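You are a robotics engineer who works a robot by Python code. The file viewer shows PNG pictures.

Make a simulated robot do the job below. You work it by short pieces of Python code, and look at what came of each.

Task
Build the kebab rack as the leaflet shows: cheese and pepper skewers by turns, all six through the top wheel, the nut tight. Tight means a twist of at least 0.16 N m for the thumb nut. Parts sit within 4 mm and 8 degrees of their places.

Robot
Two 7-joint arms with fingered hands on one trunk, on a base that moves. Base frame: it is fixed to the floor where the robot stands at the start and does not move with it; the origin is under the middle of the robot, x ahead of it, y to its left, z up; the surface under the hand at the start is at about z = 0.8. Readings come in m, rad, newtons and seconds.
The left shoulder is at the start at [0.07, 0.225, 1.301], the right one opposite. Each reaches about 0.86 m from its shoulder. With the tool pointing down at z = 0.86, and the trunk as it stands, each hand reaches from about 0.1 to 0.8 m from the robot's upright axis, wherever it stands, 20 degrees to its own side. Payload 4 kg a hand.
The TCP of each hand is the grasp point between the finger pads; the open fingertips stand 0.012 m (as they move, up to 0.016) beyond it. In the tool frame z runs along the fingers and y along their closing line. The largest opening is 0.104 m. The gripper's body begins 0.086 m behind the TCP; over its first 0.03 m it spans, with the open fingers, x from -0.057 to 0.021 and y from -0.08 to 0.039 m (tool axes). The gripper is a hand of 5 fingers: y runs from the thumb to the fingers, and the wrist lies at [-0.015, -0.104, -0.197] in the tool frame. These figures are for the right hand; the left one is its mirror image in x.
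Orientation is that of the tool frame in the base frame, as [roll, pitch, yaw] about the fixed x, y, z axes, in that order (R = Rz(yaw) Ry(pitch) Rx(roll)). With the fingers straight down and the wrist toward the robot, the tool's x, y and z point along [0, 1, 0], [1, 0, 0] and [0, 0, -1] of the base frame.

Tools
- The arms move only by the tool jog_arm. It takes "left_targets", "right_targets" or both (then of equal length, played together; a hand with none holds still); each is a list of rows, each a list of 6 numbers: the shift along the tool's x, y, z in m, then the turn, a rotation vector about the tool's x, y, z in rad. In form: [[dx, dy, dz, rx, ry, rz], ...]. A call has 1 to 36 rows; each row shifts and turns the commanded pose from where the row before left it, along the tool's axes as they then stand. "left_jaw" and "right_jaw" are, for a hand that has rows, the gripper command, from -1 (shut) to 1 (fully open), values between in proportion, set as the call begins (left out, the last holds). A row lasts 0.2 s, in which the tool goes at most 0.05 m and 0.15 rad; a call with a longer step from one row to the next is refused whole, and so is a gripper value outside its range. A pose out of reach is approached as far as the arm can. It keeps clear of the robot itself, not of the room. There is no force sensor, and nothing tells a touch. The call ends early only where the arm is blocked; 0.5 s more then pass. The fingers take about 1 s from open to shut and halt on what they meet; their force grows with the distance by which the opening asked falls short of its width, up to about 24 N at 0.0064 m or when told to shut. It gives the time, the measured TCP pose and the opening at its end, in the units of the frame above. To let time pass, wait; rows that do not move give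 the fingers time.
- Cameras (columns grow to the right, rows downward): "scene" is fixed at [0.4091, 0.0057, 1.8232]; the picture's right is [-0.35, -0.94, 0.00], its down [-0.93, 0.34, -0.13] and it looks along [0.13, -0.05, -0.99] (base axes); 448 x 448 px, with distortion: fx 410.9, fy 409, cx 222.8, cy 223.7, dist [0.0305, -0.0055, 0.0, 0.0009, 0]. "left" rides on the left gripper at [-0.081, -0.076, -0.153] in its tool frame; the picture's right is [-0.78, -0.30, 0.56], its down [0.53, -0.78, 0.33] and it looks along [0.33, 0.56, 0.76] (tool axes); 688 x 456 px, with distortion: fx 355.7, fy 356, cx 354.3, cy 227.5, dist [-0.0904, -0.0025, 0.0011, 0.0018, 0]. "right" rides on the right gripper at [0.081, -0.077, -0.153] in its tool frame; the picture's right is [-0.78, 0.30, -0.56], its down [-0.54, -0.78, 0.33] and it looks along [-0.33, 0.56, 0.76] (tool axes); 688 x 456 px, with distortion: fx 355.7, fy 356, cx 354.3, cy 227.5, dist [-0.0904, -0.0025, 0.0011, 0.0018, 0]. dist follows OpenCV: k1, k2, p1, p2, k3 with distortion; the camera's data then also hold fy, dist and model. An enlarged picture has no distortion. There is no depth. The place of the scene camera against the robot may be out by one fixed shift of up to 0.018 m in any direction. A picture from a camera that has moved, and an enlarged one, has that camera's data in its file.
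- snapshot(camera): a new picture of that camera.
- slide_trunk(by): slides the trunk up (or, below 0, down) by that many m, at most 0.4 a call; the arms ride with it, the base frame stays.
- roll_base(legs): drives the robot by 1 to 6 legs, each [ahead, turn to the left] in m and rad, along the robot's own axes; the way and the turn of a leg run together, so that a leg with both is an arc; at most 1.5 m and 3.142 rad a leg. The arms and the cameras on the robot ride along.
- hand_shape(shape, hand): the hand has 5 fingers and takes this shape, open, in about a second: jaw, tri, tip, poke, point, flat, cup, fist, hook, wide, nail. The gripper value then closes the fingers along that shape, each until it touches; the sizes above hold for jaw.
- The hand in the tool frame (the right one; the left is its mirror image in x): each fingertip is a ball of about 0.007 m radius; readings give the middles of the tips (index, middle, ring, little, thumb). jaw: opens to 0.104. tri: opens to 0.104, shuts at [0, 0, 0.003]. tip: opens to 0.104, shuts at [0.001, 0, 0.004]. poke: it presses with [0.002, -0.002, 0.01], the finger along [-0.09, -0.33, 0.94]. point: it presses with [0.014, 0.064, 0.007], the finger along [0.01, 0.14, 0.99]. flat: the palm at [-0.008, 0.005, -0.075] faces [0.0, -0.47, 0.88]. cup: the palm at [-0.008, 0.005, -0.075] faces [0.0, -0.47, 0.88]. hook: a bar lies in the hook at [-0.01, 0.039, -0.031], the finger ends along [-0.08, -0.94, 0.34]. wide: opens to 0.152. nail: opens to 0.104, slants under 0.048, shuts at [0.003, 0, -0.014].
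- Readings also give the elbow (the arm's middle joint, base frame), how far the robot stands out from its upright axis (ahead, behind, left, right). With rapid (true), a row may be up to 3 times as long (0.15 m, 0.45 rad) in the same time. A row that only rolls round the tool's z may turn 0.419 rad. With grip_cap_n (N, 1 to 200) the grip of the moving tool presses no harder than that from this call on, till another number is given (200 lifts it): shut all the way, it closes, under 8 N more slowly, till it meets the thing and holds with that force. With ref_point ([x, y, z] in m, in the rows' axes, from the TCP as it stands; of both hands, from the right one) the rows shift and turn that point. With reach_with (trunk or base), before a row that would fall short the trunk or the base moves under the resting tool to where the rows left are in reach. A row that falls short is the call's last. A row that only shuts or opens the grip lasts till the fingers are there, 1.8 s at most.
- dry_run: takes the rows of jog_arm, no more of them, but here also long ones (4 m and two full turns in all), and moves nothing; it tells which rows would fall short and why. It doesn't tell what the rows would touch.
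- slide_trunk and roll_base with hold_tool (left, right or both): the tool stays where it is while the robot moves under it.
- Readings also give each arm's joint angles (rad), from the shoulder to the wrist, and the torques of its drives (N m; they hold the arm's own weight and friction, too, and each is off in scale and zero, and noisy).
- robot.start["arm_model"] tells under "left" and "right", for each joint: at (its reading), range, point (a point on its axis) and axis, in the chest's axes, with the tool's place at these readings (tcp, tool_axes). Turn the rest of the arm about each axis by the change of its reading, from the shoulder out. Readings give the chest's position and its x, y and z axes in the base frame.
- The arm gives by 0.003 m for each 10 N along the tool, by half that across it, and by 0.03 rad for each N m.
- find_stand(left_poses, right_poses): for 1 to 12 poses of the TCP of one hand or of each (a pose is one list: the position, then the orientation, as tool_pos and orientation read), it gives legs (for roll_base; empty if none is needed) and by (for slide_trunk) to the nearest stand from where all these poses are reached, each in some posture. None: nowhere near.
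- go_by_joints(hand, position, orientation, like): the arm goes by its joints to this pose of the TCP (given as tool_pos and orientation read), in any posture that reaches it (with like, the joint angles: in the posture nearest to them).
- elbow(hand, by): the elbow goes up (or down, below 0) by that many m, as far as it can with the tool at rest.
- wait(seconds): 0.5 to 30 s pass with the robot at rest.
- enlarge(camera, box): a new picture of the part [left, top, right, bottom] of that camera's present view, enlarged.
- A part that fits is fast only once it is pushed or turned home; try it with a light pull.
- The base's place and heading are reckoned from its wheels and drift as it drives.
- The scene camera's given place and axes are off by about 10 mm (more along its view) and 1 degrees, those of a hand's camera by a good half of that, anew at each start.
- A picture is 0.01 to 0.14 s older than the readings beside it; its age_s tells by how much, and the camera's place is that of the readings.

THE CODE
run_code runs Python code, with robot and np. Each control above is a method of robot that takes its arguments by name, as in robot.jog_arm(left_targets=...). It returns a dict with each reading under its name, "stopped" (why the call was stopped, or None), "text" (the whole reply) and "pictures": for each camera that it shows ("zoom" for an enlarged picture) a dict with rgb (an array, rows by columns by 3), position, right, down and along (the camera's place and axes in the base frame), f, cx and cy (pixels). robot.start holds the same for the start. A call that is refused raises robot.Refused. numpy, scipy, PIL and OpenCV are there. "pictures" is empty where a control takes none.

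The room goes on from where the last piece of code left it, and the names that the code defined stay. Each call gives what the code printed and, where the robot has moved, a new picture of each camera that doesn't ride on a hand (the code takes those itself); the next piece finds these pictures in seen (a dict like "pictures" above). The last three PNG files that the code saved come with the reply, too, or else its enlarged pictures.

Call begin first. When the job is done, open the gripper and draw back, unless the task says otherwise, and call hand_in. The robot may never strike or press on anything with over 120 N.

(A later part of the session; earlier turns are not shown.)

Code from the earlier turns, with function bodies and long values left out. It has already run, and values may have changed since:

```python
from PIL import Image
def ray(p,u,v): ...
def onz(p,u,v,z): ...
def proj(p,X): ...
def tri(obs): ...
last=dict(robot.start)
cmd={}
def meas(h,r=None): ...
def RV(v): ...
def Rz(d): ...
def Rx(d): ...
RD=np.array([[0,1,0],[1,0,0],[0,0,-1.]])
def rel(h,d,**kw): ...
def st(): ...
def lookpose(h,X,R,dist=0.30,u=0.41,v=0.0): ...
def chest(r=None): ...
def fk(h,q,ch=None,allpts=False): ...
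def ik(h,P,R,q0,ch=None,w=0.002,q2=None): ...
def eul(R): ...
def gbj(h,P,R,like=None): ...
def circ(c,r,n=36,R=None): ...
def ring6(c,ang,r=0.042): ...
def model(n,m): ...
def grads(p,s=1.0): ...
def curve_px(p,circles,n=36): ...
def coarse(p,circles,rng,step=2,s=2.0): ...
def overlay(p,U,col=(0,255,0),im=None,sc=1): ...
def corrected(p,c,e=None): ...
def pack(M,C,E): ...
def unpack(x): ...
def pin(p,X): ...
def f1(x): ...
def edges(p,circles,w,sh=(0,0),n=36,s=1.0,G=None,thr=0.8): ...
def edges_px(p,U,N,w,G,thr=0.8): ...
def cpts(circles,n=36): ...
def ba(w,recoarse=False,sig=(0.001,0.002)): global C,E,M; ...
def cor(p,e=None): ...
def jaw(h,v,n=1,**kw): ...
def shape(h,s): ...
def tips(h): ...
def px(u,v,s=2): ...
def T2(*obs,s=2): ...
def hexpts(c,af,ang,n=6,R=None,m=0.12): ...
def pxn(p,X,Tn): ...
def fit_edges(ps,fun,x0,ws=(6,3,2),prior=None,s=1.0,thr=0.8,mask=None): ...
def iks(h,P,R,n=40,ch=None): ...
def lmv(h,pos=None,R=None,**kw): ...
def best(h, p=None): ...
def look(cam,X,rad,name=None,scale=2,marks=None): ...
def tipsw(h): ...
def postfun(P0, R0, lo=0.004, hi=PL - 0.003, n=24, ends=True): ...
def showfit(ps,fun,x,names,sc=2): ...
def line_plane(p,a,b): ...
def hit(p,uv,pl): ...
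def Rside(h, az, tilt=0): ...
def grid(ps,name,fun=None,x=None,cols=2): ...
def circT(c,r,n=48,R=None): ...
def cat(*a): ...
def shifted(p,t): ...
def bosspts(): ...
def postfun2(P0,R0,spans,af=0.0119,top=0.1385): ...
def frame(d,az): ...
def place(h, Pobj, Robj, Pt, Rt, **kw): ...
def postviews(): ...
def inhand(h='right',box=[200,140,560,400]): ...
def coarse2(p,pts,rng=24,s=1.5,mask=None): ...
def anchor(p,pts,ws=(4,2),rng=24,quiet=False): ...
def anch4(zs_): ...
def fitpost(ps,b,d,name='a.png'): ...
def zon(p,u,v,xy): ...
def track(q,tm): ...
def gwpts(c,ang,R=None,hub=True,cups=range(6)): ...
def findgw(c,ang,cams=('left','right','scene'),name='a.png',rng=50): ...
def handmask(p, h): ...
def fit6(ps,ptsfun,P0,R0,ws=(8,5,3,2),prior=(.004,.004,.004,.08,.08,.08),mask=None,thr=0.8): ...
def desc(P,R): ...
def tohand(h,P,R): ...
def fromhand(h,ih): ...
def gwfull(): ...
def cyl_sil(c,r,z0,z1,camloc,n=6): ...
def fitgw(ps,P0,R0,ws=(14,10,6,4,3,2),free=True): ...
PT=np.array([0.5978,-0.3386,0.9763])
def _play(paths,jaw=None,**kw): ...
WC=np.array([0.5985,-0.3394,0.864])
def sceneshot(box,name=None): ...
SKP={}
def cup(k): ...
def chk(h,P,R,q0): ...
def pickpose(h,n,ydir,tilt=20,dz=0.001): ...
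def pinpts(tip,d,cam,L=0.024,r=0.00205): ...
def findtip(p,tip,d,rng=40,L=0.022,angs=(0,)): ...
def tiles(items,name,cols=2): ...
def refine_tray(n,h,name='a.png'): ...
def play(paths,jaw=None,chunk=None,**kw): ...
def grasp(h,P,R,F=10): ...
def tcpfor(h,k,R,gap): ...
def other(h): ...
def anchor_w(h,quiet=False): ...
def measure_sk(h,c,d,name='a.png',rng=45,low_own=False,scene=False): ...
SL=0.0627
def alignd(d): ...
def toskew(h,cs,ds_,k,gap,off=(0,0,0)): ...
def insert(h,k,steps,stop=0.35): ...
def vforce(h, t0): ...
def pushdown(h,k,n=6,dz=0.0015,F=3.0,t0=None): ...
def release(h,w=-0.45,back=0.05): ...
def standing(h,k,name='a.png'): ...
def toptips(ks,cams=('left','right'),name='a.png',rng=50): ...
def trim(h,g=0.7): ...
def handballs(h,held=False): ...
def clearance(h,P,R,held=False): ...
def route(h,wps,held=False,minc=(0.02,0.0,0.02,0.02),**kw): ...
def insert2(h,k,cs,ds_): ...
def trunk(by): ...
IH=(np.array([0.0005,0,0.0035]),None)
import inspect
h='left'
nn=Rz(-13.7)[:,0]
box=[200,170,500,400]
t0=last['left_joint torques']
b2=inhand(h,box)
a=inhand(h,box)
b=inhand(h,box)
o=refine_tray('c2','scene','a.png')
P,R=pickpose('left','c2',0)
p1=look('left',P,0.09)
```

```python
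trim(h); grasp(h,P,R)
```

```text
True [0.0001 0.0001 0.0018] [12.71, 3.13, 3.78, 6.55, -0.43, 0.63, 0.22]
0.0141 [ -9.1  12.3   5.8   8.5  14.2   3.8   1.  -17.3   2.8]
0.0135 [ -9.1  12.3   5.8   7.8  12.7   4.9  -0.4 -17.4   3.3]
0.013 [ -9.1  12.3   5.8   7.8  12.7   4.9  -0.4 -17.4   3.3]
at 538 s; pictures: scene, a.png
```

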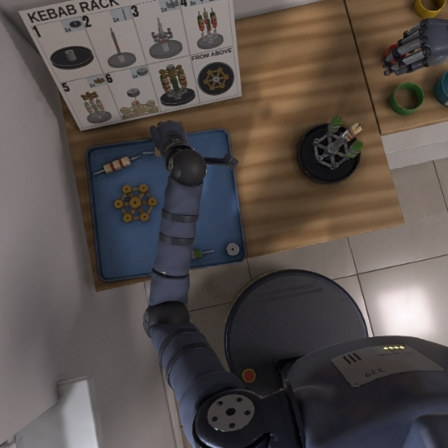

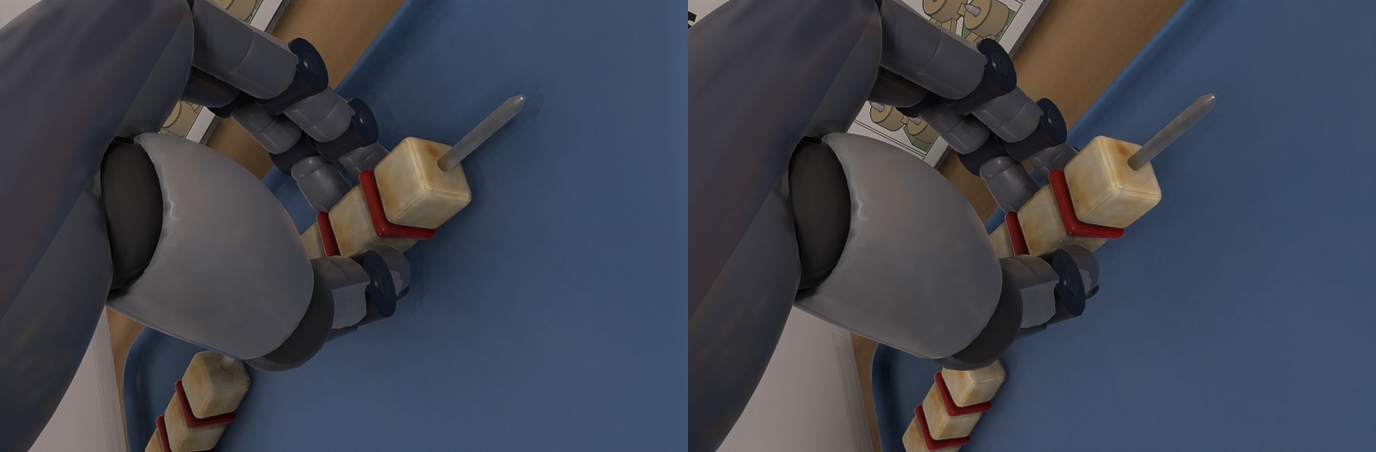

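```python
k=3; Rk=Rside('left',-103.85,20)
Ro=Rz(45)@RD@Rx(-38); Po=lookpose('right',cup(3)+[0,0,0.05],Ro,0.30); print(Po,clearance('right',Po,Ro))
print(route('right',[(cmd['right'][0]+[0,0,0.03],cmd['right'][1]),(Po+[0,0,0.03],Ro),(Po,Ro)]))
print(route(h,[([0.72,0.0,0.92],cmd[h][1]),([0.66,-0.10,1.01],Rside('left',-95,60)),([0.62,-0.20,1.06],Rside('left',-100,30)),(tcpfor(h,k,Rk,0.125),Rk)],held=True)); st()
grid([look('right',cup(3)+[0,0,0.09],0.13),look('left',cup(3)+[0,0,0.09],0.1)],'a.png')
```

```text
[ 0.5345 -0.4613  0.9825] [0.0522 0.1316 0.7375 1.    ]
True
leg 3 too close [0.01  0.162 0.252 0.224]
False
left [0.7322 0.0313 0.8522] err [-0.6103  1.21    0.099 ] [ 0.1151  0.0067 -0.0484] w 0.013 
   q [0.456, 0.36, -0.377, 1.607, 0.028, -1.351, 0.166] elb [0.3569, 0.1461, 0.9589]
right [ 0.5345 -0.4609  0.9819] err [ 0.0397  0.3959 -0.6378] [ 0.0153 -0.258   0.161 ] w 0.0257 
   q [0.133, 1.272, -0.438, 1.943, 2.485, -0.447, -1.401] elb [0.1067, -0.7036, 1.1302]
t 541.4 chest [0.086, -0.1538, 1.2308] [0.0882, -0.1522, -0.152] [0.666, 0.27, 0.407, 0.613]
not in view
Traceback (most recent call last):
  File "code108", line 5, in <module>
    grid([look('right',cup(3)+[0,0,0.09],0.13),look('left',cup(3)+[0,0,0.09],0.1)],'a.png')
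    ~~~~^^^^^^^^^^^^^^^^^^^^^^^^^^^^^^^^^^^^^^^^^^^^^^^^^^^^^^^^^^^^^^^^^^^^^^^^^^^^^^^^^^^
  File "code46", line 6, in grid
    ims=[overlay(p,proj(p,fun(x,p)[0]) if fun else []) for p in ps]
         ~~~~~~~^^^^^^^^^^^^^^^^^^^^^^^^^^^^^^^^^^^^^^
  File "code18", line 39, in overlay
    im=np.ascontiguousarray(np.asarray(p['rgb']).astype(np.uint8))
                                       ~^^^^^^^
TypeError: 'NoneType' object is not subscriptable
at 541 s; pictures: scene, 1254_zoom.png
```

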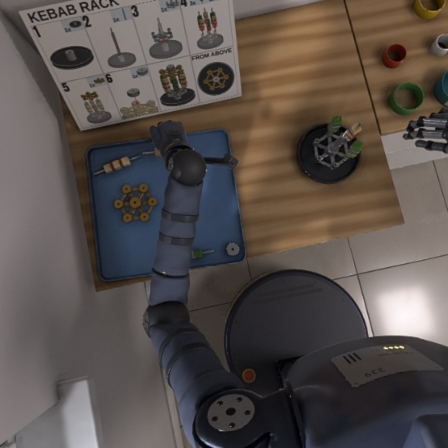

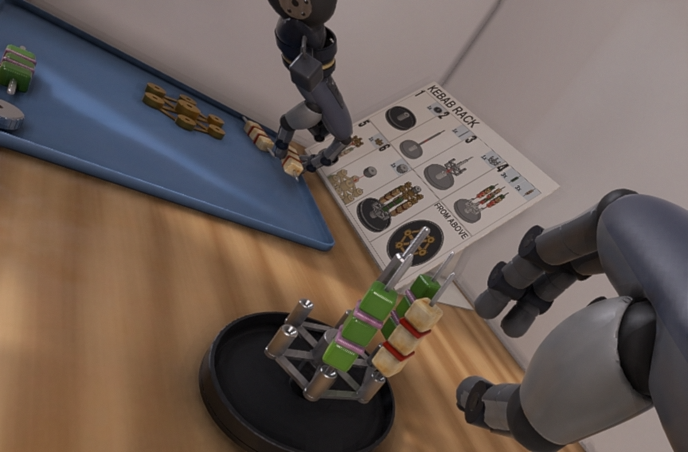

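```python
print(route(h,[([0.72,0.0,0.92],cmd[h][1]),([0.66,-0.10,1.01],Rside('left',-95,60)),([0.62,-0.20,1.08],Rside('left',-100,30)),(tcpfor(h,k,Rk,0.15),Rk)],held=True)); st()
grid([look('right',cup(3)+[0,0,0.11],0.15),look('left',cup(3)+[0,0,0.12],0.12)],'a.png')
```

```text
True
left [ 0.5579 -0.327   1.075 ] err [-0.5675 -0.6813 -3.3669] [0.2879 0.2879 0.0809] w 0.0129 
   q [0.483, 0.204, -0.611, 2.019, 0.702, -0.965, 1.241] elb [0.362, 0.0927, 0.9489]
right [ 0.5349 -0.4602  0.9823] err [ 0.4397  1.0959 -0.2378] [-0.2685 -0.2177  0.1033] w 0.0257 
   q [0.134, 1.272, -0.442, 1.941, 2.482, -0.449, -1.4] elb [0.1043, -0.6983, 1.1318]
t 550.1 chest [0.0857, -0.1522, 1.23] [0.0882, -0.1522, -0.152] [0.55, 0.27, 0.35, 0.613]
at 550 s; pictures: scene, a.png
```

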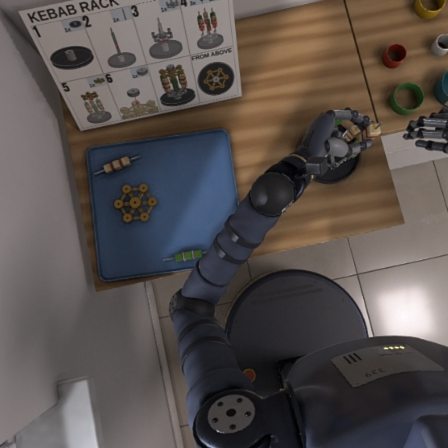

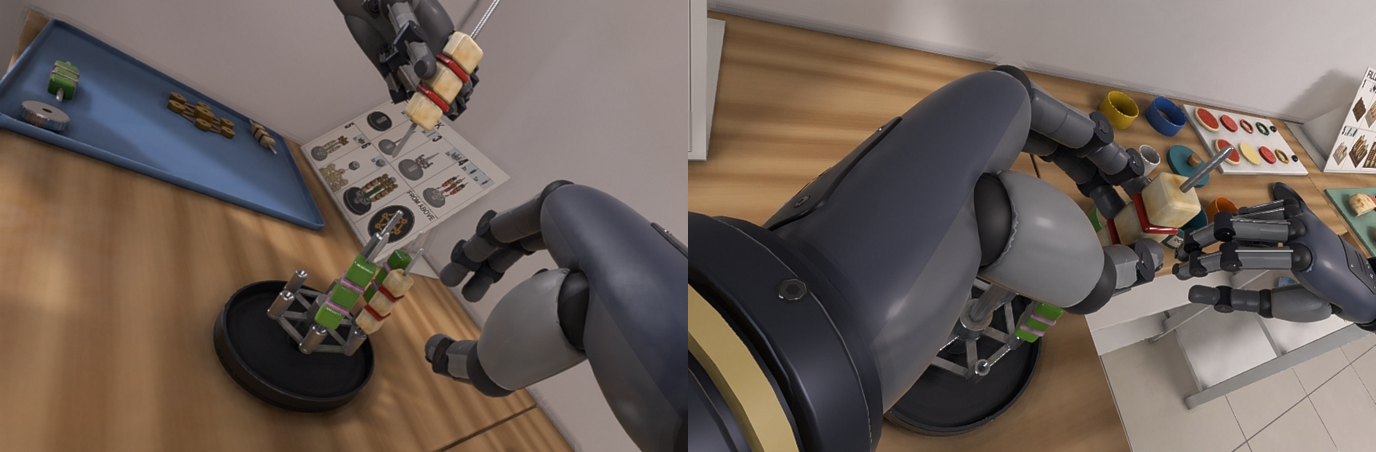

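```python
trim(h); lmv(h,tcpfor(h,k,Rk,0.075),Rk,ds=0.015); st()
a=look('right',cup(3)+[0,0,0.11],0.09); b=look('left',cup(3)+[0,0,0.10],0.09)
grid([a,b],'b.png')
trim(h); lmv(h,tcpfor(h,k,Rk,0.05),Rk,ds=0.008)
grid([look('right',cup(3)+[0,0,0.09],0.09),look('left',cup(3)+[0,0,0.08],0.09)],'c.png')
cs,ds_=measure_sk(h,cup(k)+[0,0,SL+0.05],[0,0,1]); print((cs-cup(k))*1000)
```

```text
left [ 0.559  -0.326   1.0032] err [ 0.5325  0.3187 -0.1669] [0.2879 0.2879 0.0809] w 0.0129 
   q [0.367, 0.25, -0.651, 1.922, 0.735, -0.771, 1.103] elb [0.3245, 0.1058, 0.9352]
right [ 0.5349 -0.4602  0.9824] err [ 0.4397  1.0959 -0.1378] [-0.2685 -0.2177  0.1033] w 0.0257 
   q [0.134, 1.272, -0.442, 1.941, 2.482, -0.449, -1.4] elb [0.1043, -0.6983, 1.1318]
t 551.5 chest [0.0857, -0.1522, 1.23] [0.0882, -0.1522, -0.152] [0.55, 0.27, 0.365, 0.613]
anchor left [ 0.49 -1.75  1.28] 0.85 (68, 0.511133159412984, 0.7647058823529411)
anchor right [ 1.95 -0.66  1.77] 1.59 (169, 0.5704918588432801, 0.7455621301775148)
left 1 3.52 | right 1 3.09 | right -1 3.33 | res 0.42
fit (131, 0.43800311005171566, 0.7862595419847328) lean deg [-1.5   0.67]
[ -3.2703  -2.4359 116.3174]
at 553 s; pictures: scene, b.png, c.png, a.png
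```

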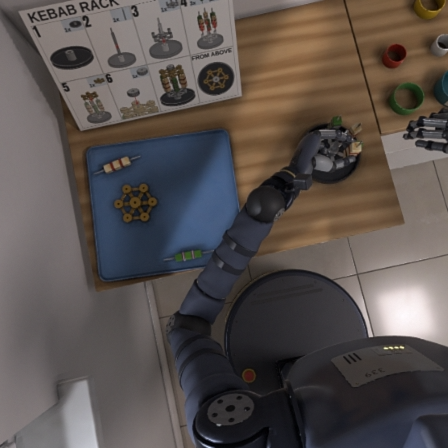

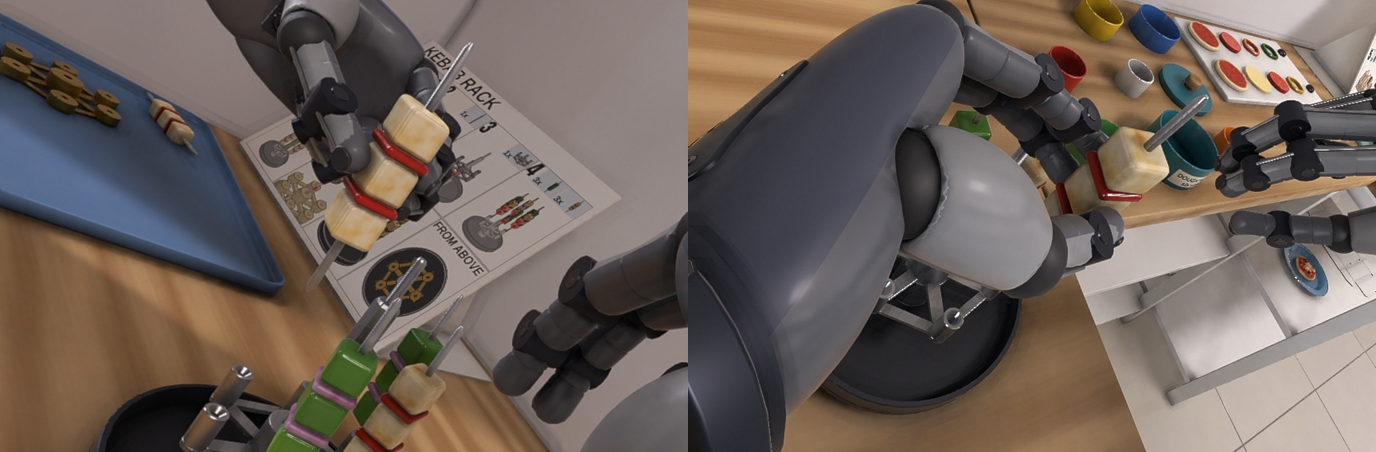

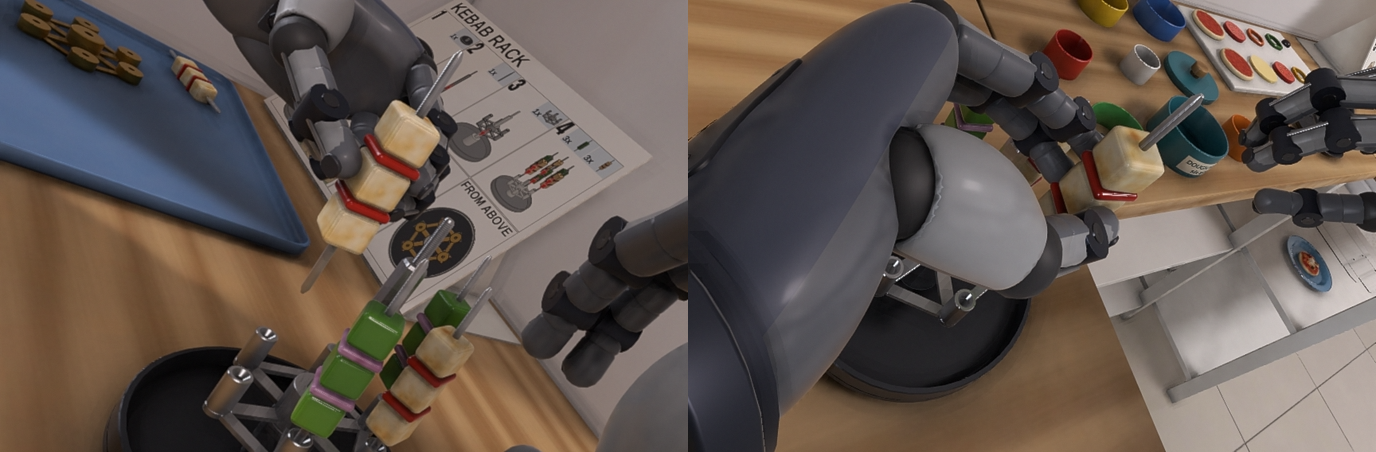

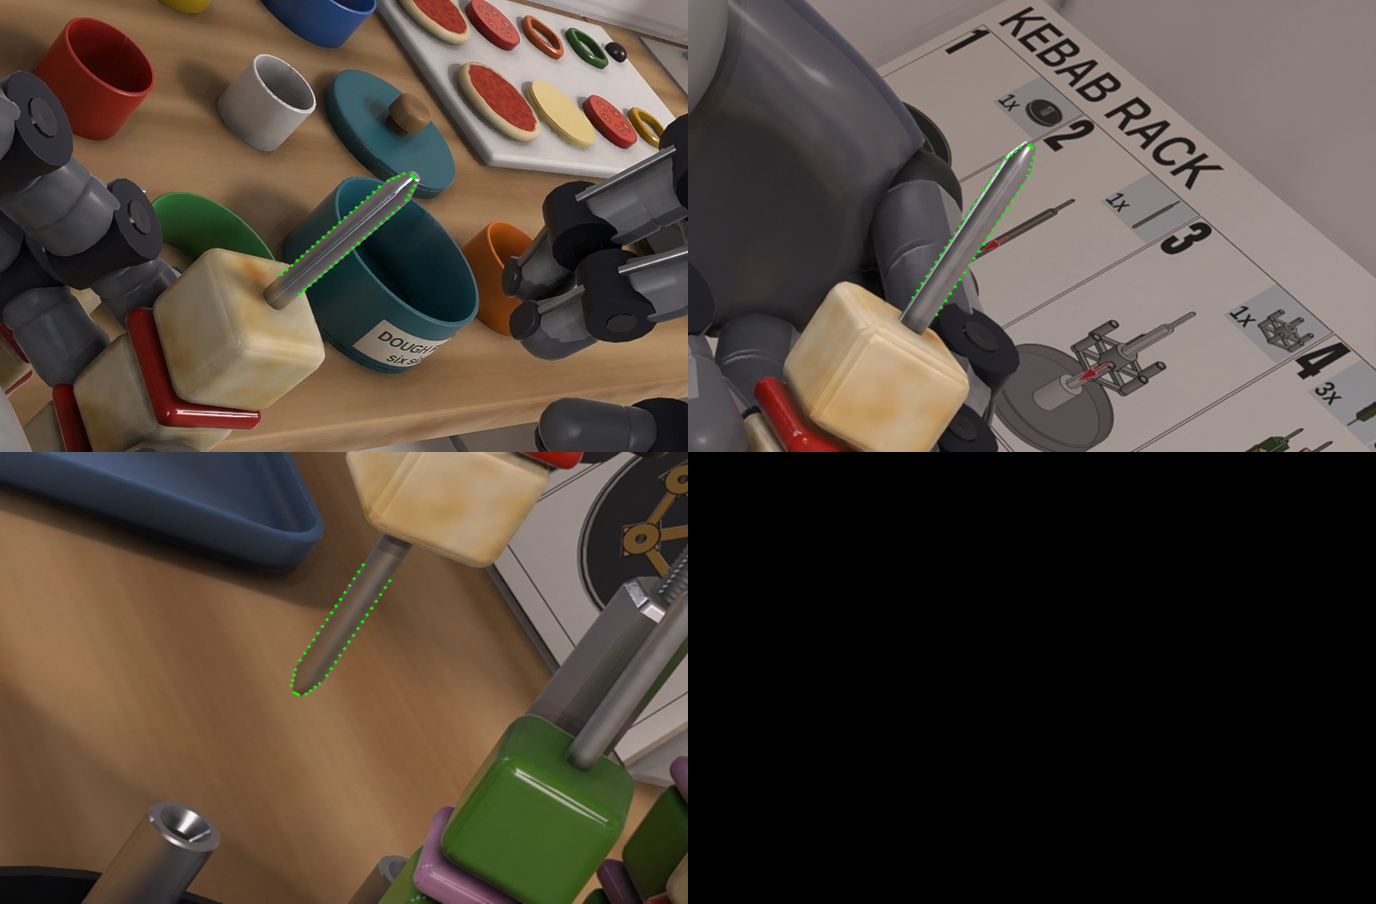

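```python
toskew(h,cs,ds_,k,0.03); t0=last['left_joint torques']
rel(h,[0,0,-0.013],ds=0.005); print(vforce(h,t0).round(1)); rel(h,[0,0,-0.013],ds=0.005); print(vforce(h,t0).round(1))
grid([look('right',cup(3)+[0,0,0.05],0.09),look('left',cup(3)+[0,0,0.05],0.09)],'c.png')
cs,ds_=measure_sk(h,cup(k)+[0,0,SL+0.004],[0,0,1],rng=25); print((cs-cup(k))*1000,(cs-ds_*SL-cup(k))*1000)
```

```text
[-0.2 -0.1  0.2]
[ 0.3 -1.5 -0.1]
anchor left [ 5.81  3.28 -0.07] 0.46 (56, 0.7117475240396914, 0.6071428571428571)
anchor right [ 1.91 -0.66  1.73] 1.49 (168, 0.6391767812945621, 0.7261904761904762)
left 1 1.67 | right 1 2.96 | right -1 3.38 | res 0.75
fit (108, 0.4125785021684769, 0.7314814814814815) lean deg [0. 2.]
[ 1.8197  2.2968 64.232 ] [1.8178 0.1116 1.5701]
at 556 s; pictures: scene, c.png, a.png
```

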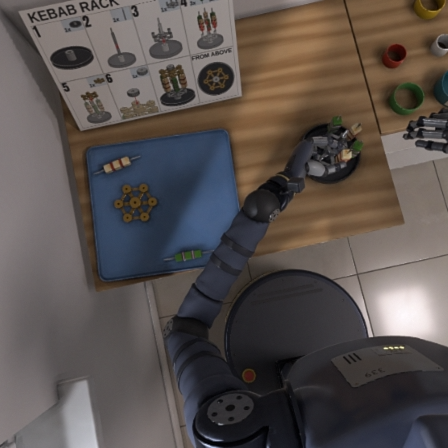

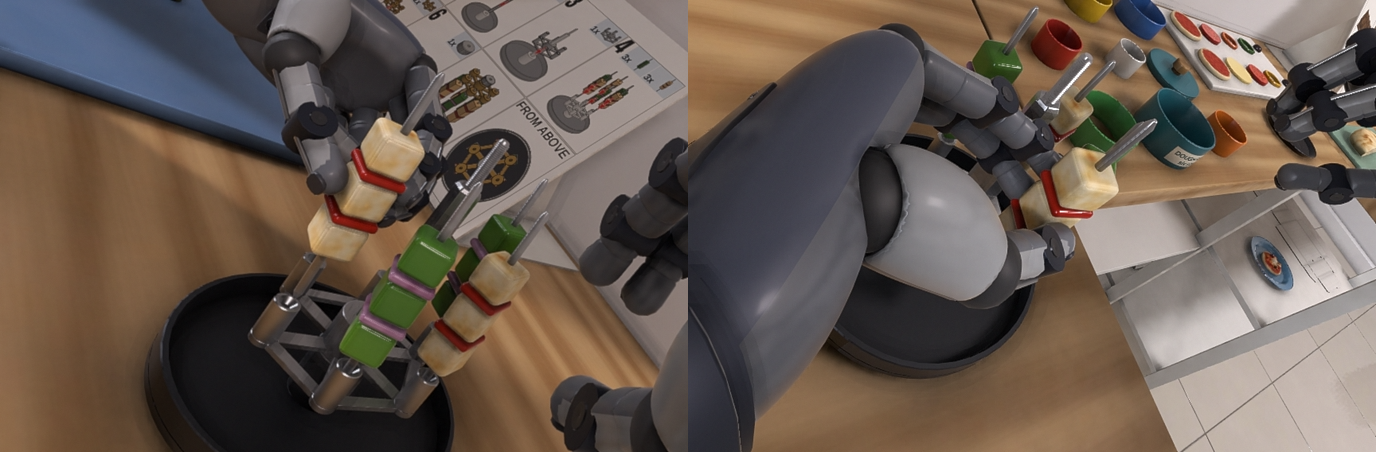

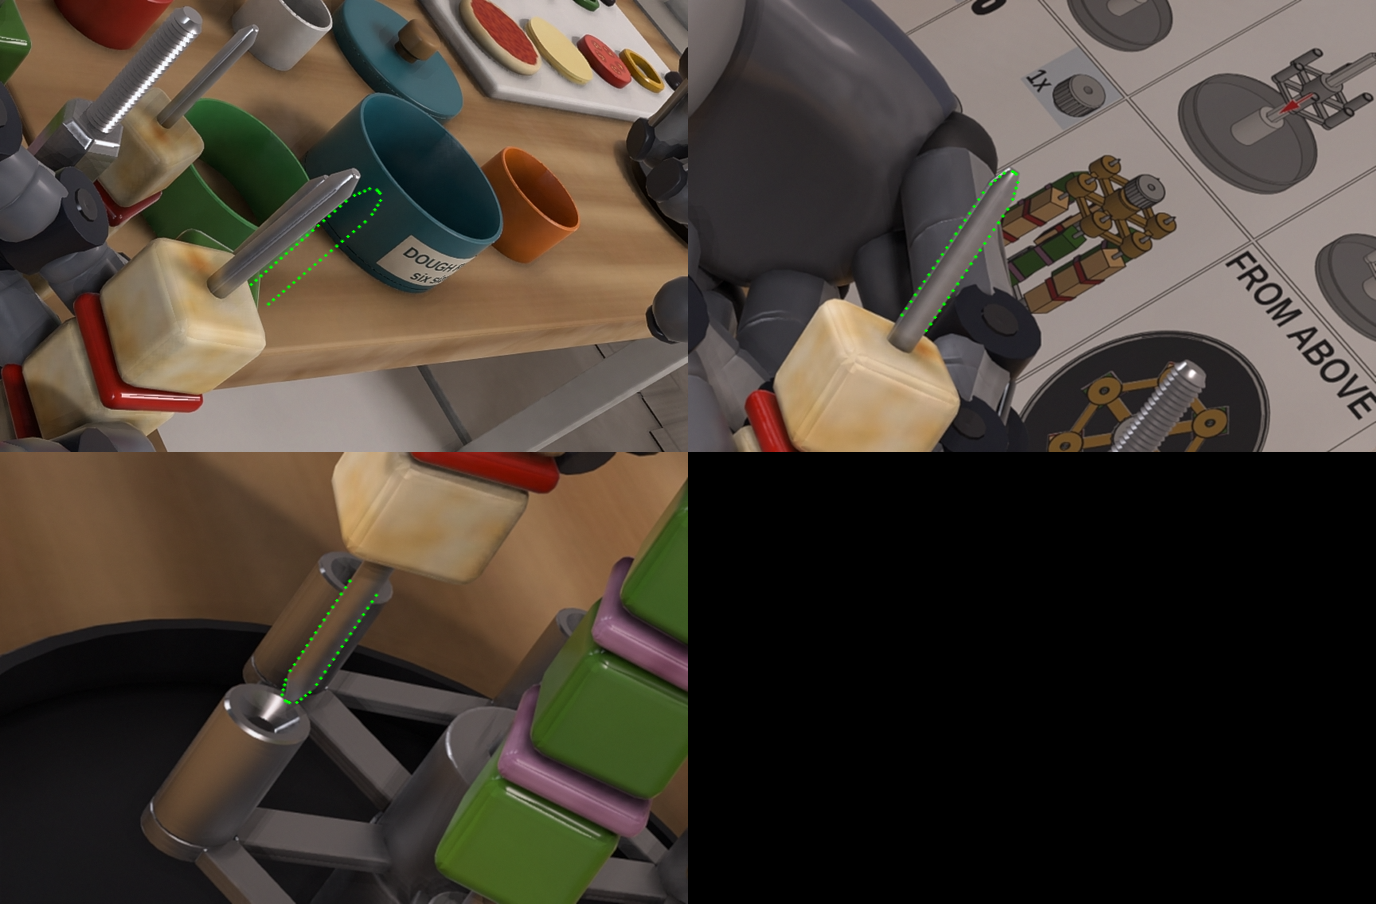

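```python
src=inspect.getsource(measure_sk).replace("scene=False):","scene=False,Tfix={}):").replace("T={k:anchor_w(k)[0] for k in","T={k:(np.array(Tfix[k]) if k in Tfix else anchor_w(k)[0]) for k in")
exec(src)
cs,ds_=measure_sk(h,cup(k)+[0,0,SL+0.004],[0,0,1],rng=30,Tfix={'left':[0.00049,-0.00175,0.00128]}); print((cs-cup(k))*1000,(cs-ds_*SL-cup(k))*1000)
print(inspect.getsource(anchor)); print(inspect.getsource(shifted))
```

```text
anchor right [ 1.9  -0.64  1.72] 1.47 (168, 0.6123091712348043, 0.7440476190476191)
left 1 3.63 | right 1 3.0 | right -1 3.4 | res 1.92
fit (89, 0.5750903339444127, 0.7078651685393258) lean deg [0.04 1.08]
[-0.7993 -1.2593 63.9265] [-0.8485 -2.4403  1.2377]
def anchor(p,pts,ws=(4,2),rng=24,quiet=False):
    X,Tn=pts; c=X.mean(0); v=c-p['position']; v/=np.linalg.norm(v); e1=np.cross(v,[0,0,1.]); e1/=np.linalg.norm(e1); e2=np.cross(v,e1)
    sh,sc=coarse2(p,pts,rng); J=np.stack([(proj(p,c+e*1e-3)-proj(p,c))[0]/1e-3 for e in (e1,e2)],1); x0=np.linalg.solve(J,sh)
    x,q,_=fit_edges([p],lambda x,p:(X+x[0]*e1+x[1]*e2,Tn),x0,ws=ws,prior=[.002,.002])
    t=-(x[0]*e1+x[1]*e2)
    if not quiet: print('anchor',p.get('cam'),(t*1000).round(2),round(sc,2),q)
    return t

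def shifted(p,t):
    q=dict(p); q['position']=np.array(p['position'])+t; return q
at 556 s; pictures: a.png
```

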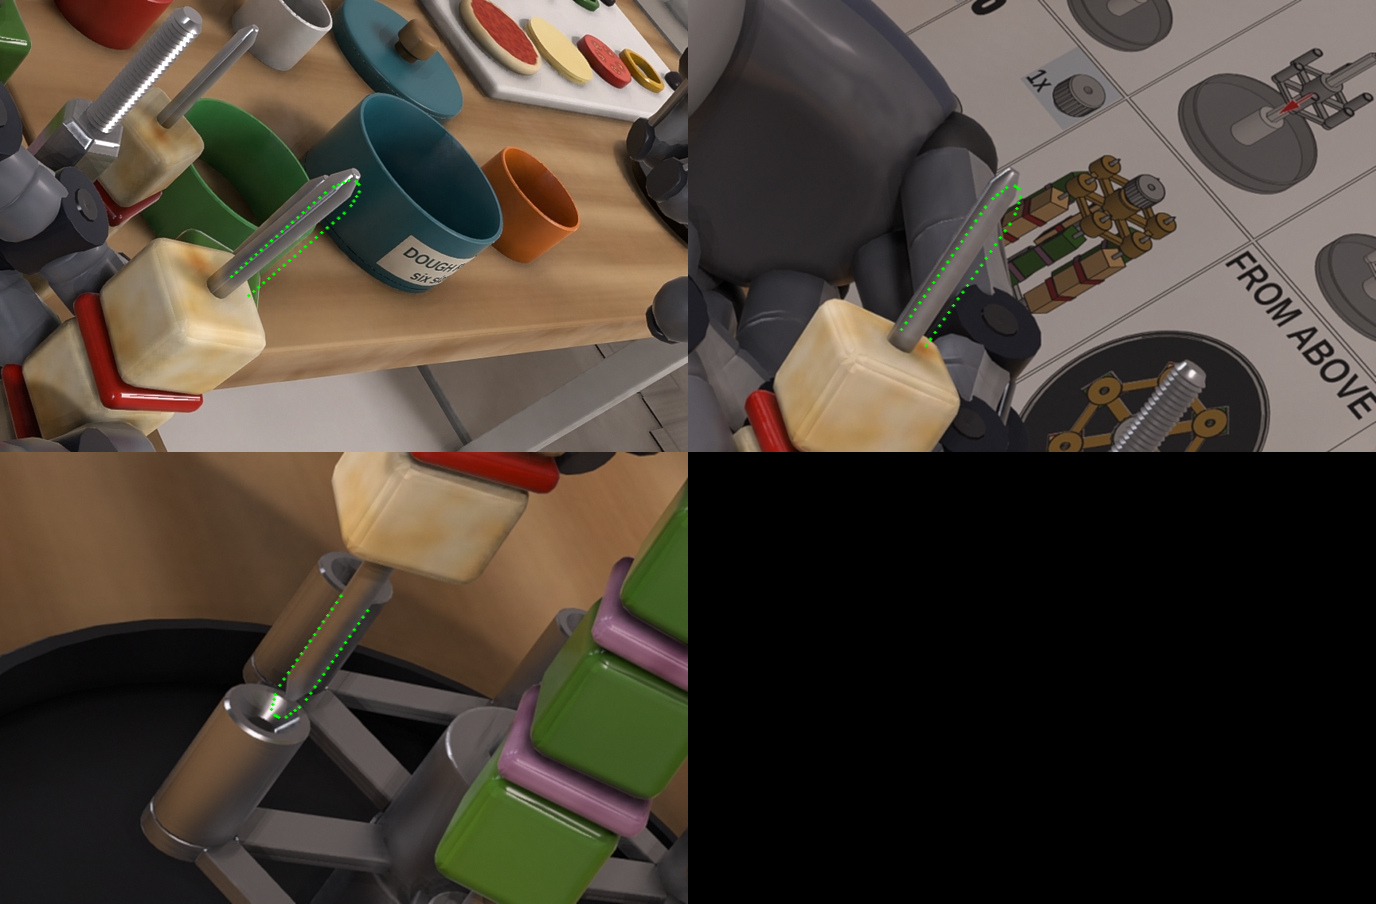

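```python
top=cup(k)+[0,0,2*SL+0.003]; mid=(top+PT)/2
pl=look('left',mid,0.03); pr=look('right',mid,0.03); pr2=look('right',cup(k)+[0,0,0.005],0.015); ps_=look('scene',cup(k)+[0,0,0.01],0.09)
ims=[overlay(p,proj(p,m),sc=1) for p,m in ((pl,[top,PT]),(pr,[top,PT]),(pr2,[cup(k)]))]
Image.fromarray(np.hstack(ims[:2])).save('a.png'); Image.fromarray(overlay(pr2,proj(pr2,[cup(k)]),sc=2)).save('b.png'); Image.fromarray(overlay(ps_,proj(ps_,[cup(k),top,PT]),sc=2)).save('c.png')
print(proj(pl,[top,PT]),proj(pr,[top,PT]),proj(pr2,[cup(k)]),proj(ps_,[cup(k),top,PT]),PT)
```

```text
[[446.479  277.8448]
 [256.9609 134.2735]] [[240.9061 100.9289]
 [400.3058 310.0115]] [[287.9967 213.8189]] [[235.6825 185.9224]
 [330.9716  88.1237]
 [299.3057  -8.9207]] [ 0.5978 -0.3386  0.9763]
at 556 s; pictures: a.png, b.png, c.png
```

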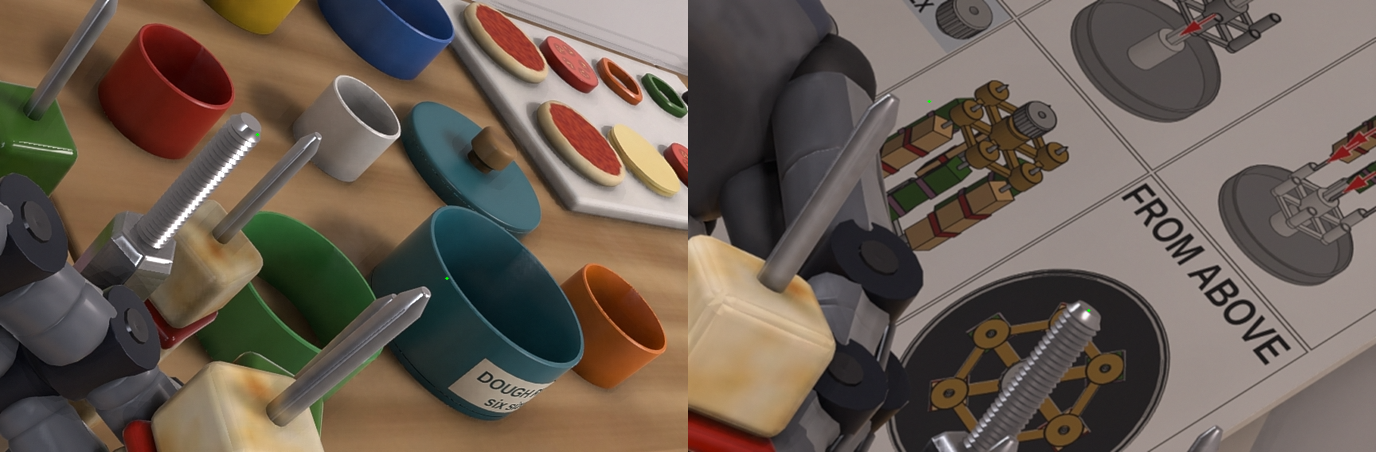

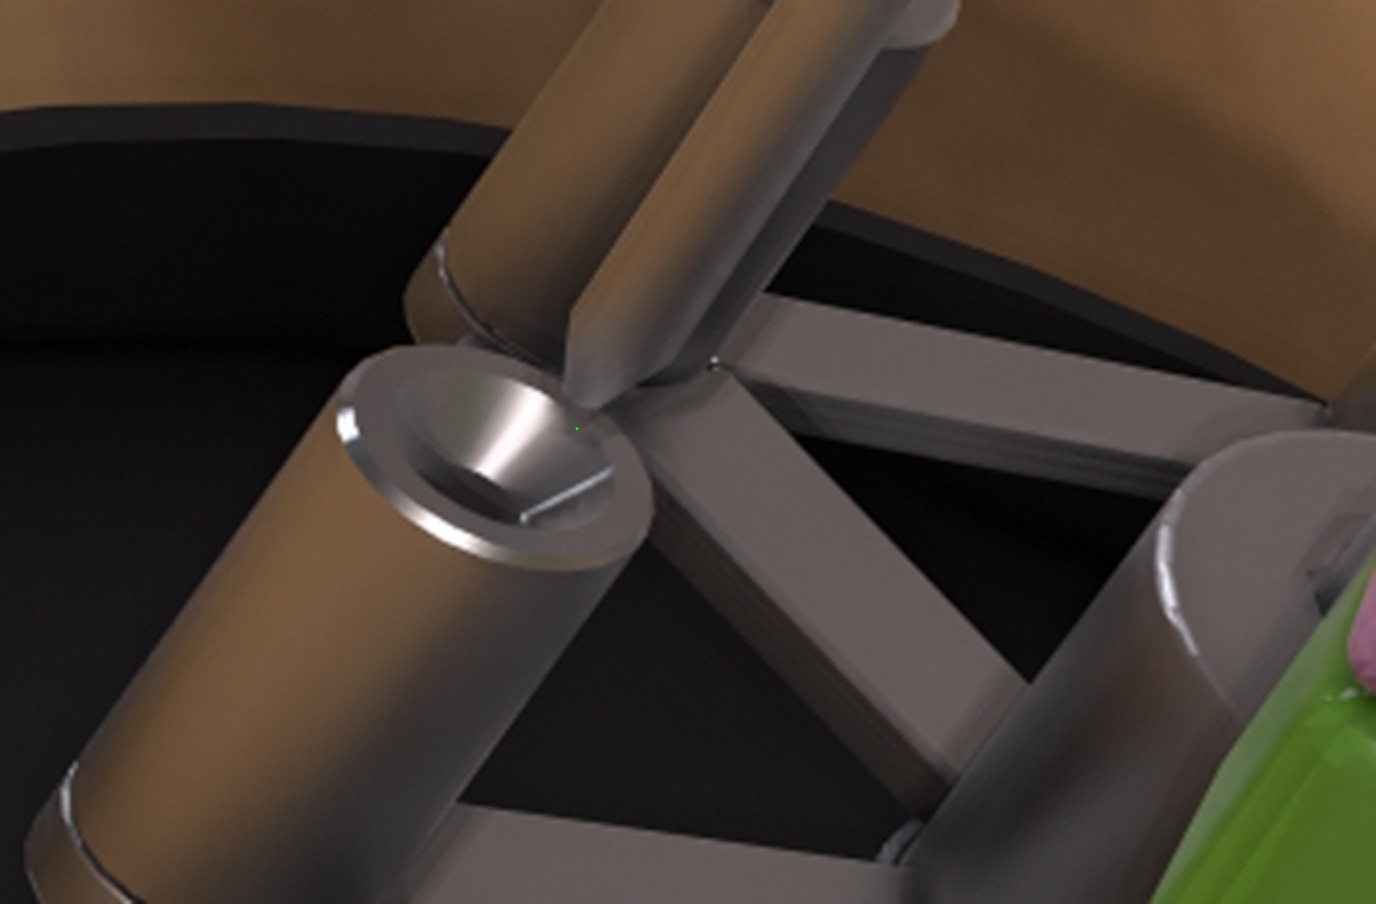

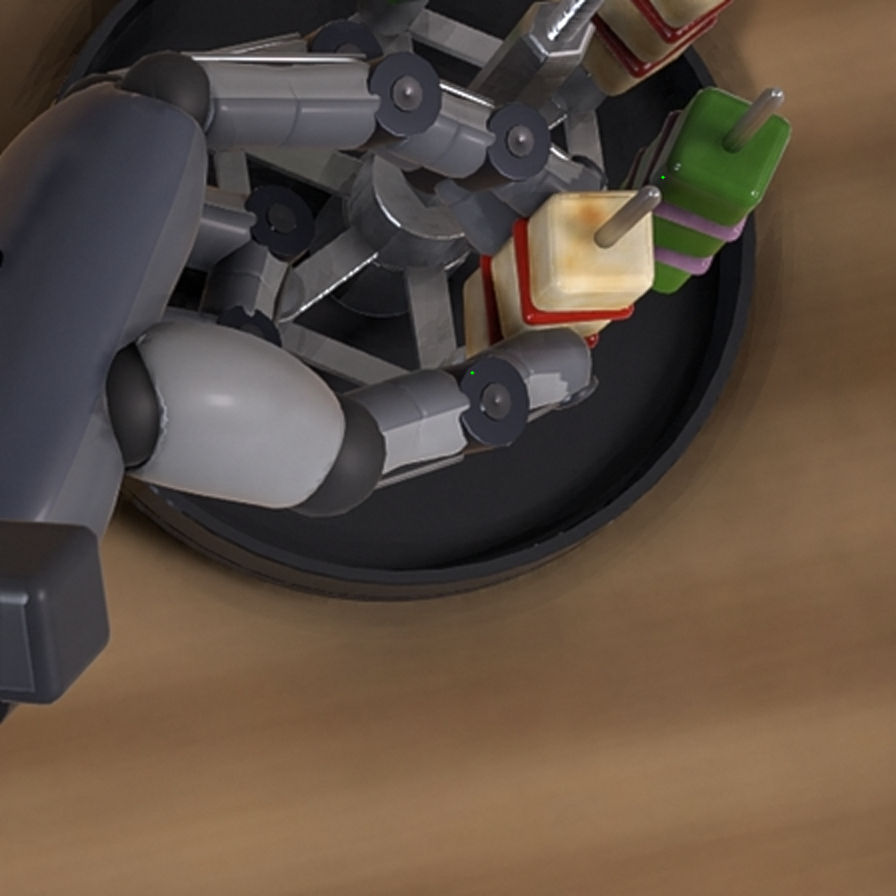

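```python
def anch1(p,X,uv):
    o_,r_=ray(p,*uv); X=np.array(X); return shifted(p,X-(o_+r_*((X-o_)@r_)))
Xs,r=tri([(pl,246,121),(pr,394,307)]); print(Xs,r,(Xs-PT)*1000)
Xt,r=tri([(pl,427,291),(pr,206,97)]); print(Xt,r,(Xt-cup(k))*1000)
pl2=anch1(pl,PT,(246,121)); pr_=anch1(pr,PT,(394,307))
Xt,r=tri([(pl2,427,291),(pr_,206,97)]); print(Xt,r,(Xt-cup(k))*1000)
pc=anch1(pr2,cup(k),(248,228)); o_,r_=ray(pc,291.5,200); print(r_)
for t in np.arange(-4,5,2)*1e-3:
    X=o_+r_*((cup(k)-o_)@r_+t); print(((X-cup(k))*1000).round(1),round(np.linalg.norm(X-Xt)*1000,1))
sa=anchor_w('scene')[0]; pss=shifted(ps_,sa); o2,r2=ray(pss,653/2,192/2); 
for z in (0.991,0.993,0.995): print(((o2+r2*(z-o2[2])/r2[2])-cup(k))*1000)
```

```text
[ 0.5994 -0.3366  0.9763] [np.float64(0.0008886056322021415), np.float64(0.0008886056322017366)] [ 1.6028  1.9868 -0.0476]
[ 0.5567 -0.3256  0.9903] [np.float64(0.0006982918459402103), np.float64(0.0006982918459402864)] [ -1.0632   3.7051 126.2658]
[ 0.5551 -0.3279  0.9903] [np.float64(0.00026882676650135767), np.float64(0.0002688267665015597)] [ -2.663    1.4401 126.2562]
[ 0.5839  0.5784 -0.5696]
[-0. -2.  5.] 121.4
[ 1.1 -0.8  3.8] 122.5
[2.3 0.3 2.7] 123.7
[3.5 1.5 1.5] 124.9
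[4.6 2.6 0.4] 126.1
anchor scene [ 0.87  8.26 -2.74] 0.99 (121, 0.7717050381393769, 0.6033057851239669)
[ -1.4734  11.3053 127.    ]
[ -1.8486  12.0929 129.    ]
[ -2.2238  12.8805 131.    ]
at 556 s; pictures: 1338_zoom.png
```

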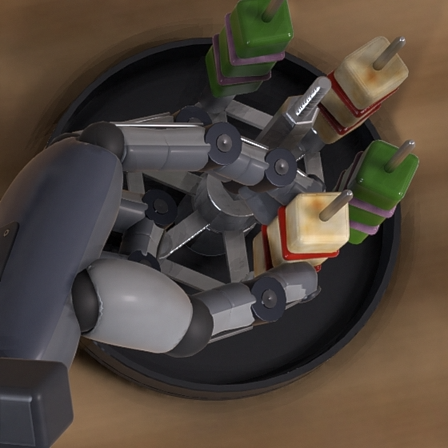

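```python
st(); print(tips(h)[[0,1,4]].ravel()*1000, np.degrees(RV(Rk.T@cmd[h][1])) if callable(RV) else None)
a=inhand(h,[200,170,500,400]); b=look('right',WC+[0,0,0.06],0.05); c_=look('left',WC+[0,0,0.07],0.05)
grid([a,b,c_,look('scene',WC+[0,0,0.06],0.09)],'a.png')
```

```text
left [ 0.5617 -0.3223  0.929 ] err [0.0139 1.5598 0.2911] [0.0912 0.0084 0.0231] w 0.0127 
   q [0.312, 0.286, -0.71, 1.766, 0.843, -0.585, 0.951] elb [0.3099, 0.1213, 0.9305]
right [ 0.5349 -0.4603  0.9823] err [ 0.4397  0.9959 -0.2378] [-0.1469 -0.2581  0.1036] w 0.0257 
   q [0.134, 1.272, -0.442, 1.941, 2.482, -0.449, -1.4] elb [0.1043, -0.6983, 1.1318]
t 555.7 chest [0.0857, -0.1523, 1.23] [0.0882, -0.1522, -0.152] [0.552, 0.27, 0.378, 0.613]
[ -9.4  12.    3.7   8.7  14.2   4.2   0.7 -16.3   3. ] [[[ 57.2765   0.4609   1.4139]
  [  0.9403  30.9757 -48.1916]
  [ -1.1521  48.1986  30.9577]]

 [[ 30.9756  -0.2295  48.2003]
  [ -1.1691  57.2747   1.024 ]
  [-48.1866  -1.5372  30.9595]]

 [[ 30.9578 -48.2112   0.3256]
  [ 48.2085  30.9595   0.5052]
  [ -0.601    0.001   57.2926]]]
at 556 s; pictures: a.png
```

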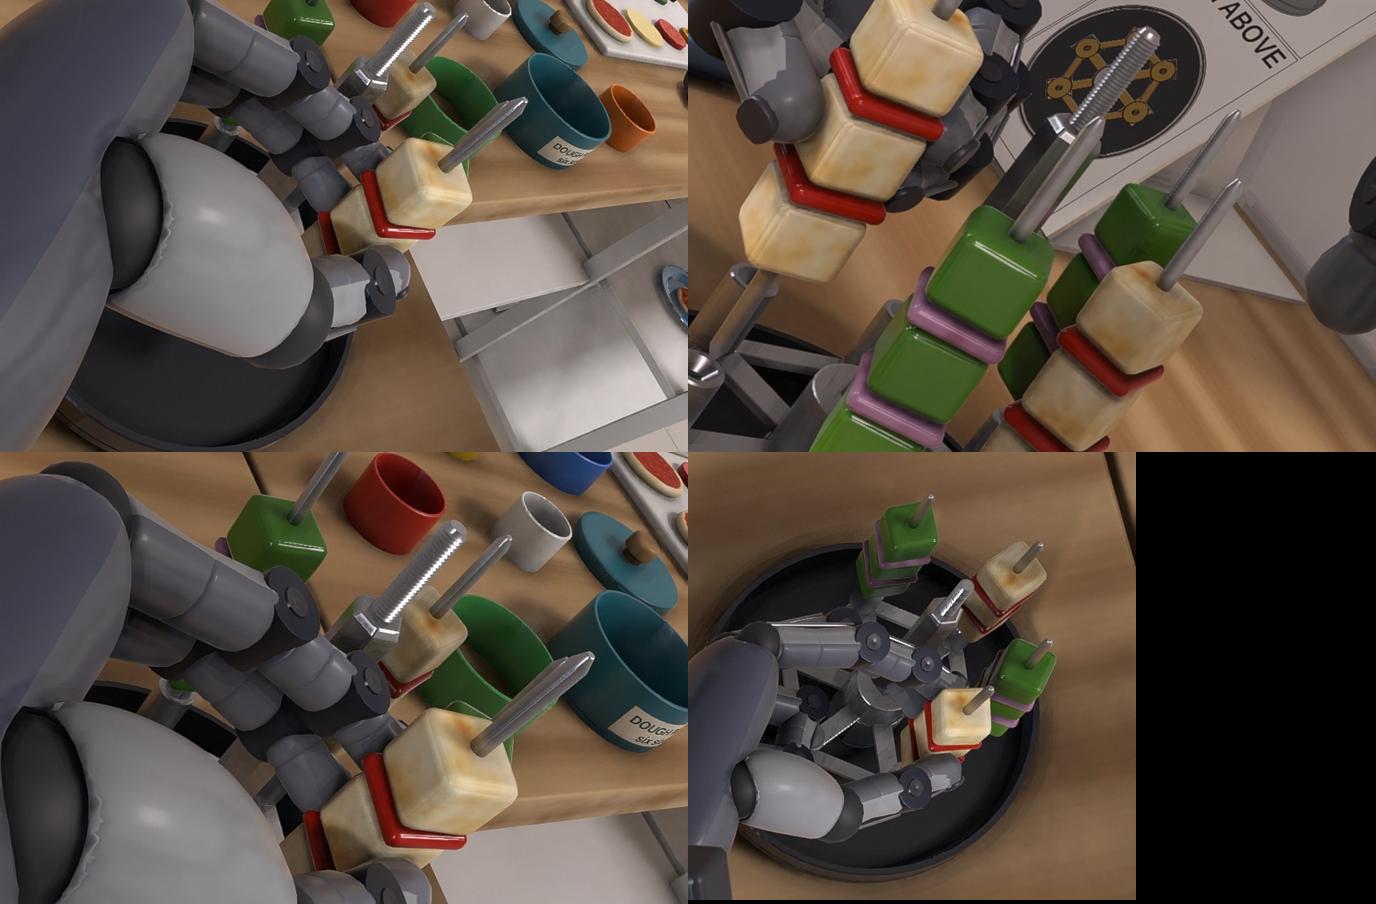

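```python
from scipy.spatial.transform import Rotation as Rot
print(np.degrees(Rot.from_matrix(cmd[h][1]@Rk.T).as_rotvec()),np.degrees(Rot.from_matrix(meas(h)[1]@Rk.T).as_rotvec()))
z=0.864+0.096
for a_,b_ in (((555,190),(640,192)),((548,308),(645,295))):
    A=onz(ps_,a_[0]/2,a_[1]/2,z); B=onz(ps_,b_[0]/2,b_[1]/2,z); print(np.degrees(np.arctan2(*(B-A)[[1,0]]))%360)
p=look('scene',cup(3)+[0,0,0.1],0.03,'a.png',2)
```

```text
[0.6719 1.5042 0.    ] [0.7628 1.5127 0.0243]
248.47813409021109
257.7319474470892
at 556 s; pictures: a.png
```

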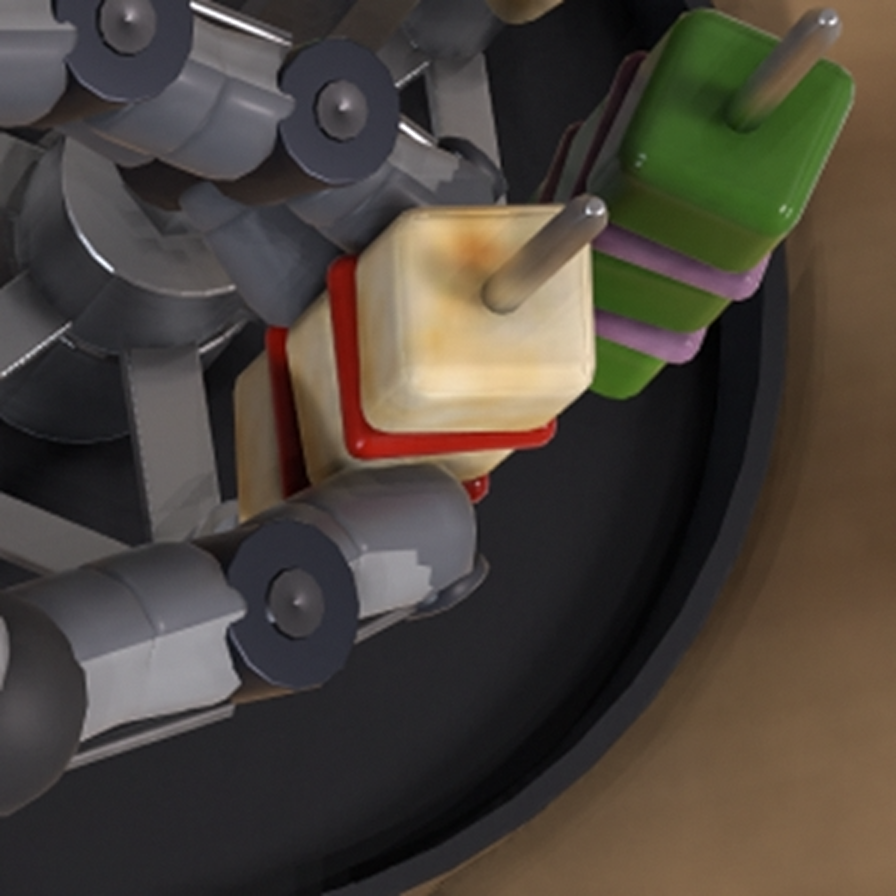

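```python
cs=cup(k)+np.array([0.0005,0.001,0.065]); ds_=np.array([-np.radians(1.6),np.radians(0.7),1]); ds_/=np.linalg.norm(ds_)
place(h,cs,np.eye(3),cup(k)+[0,0,SL+0.004],Rz(3.5)@alignd(ds_),ds=0.005,da=0.03)
pr2=look('right',cup(k)+[0,0,0.005],0.015); pr=look('right',mid,0.03); pl=look('left',mid,0.03)
Image.fromarray(np.hstack([overlay(p,proj(p,[top,PT]),sc=1) for p in (pl,pr)])).save('a.png'); Image.fromarray(overlay(pr2,proj(pr2,[cup(k)]),sc=1)).save('b.png')
```

```text
at 557 s; pictures: scene, a.png, b.png
```

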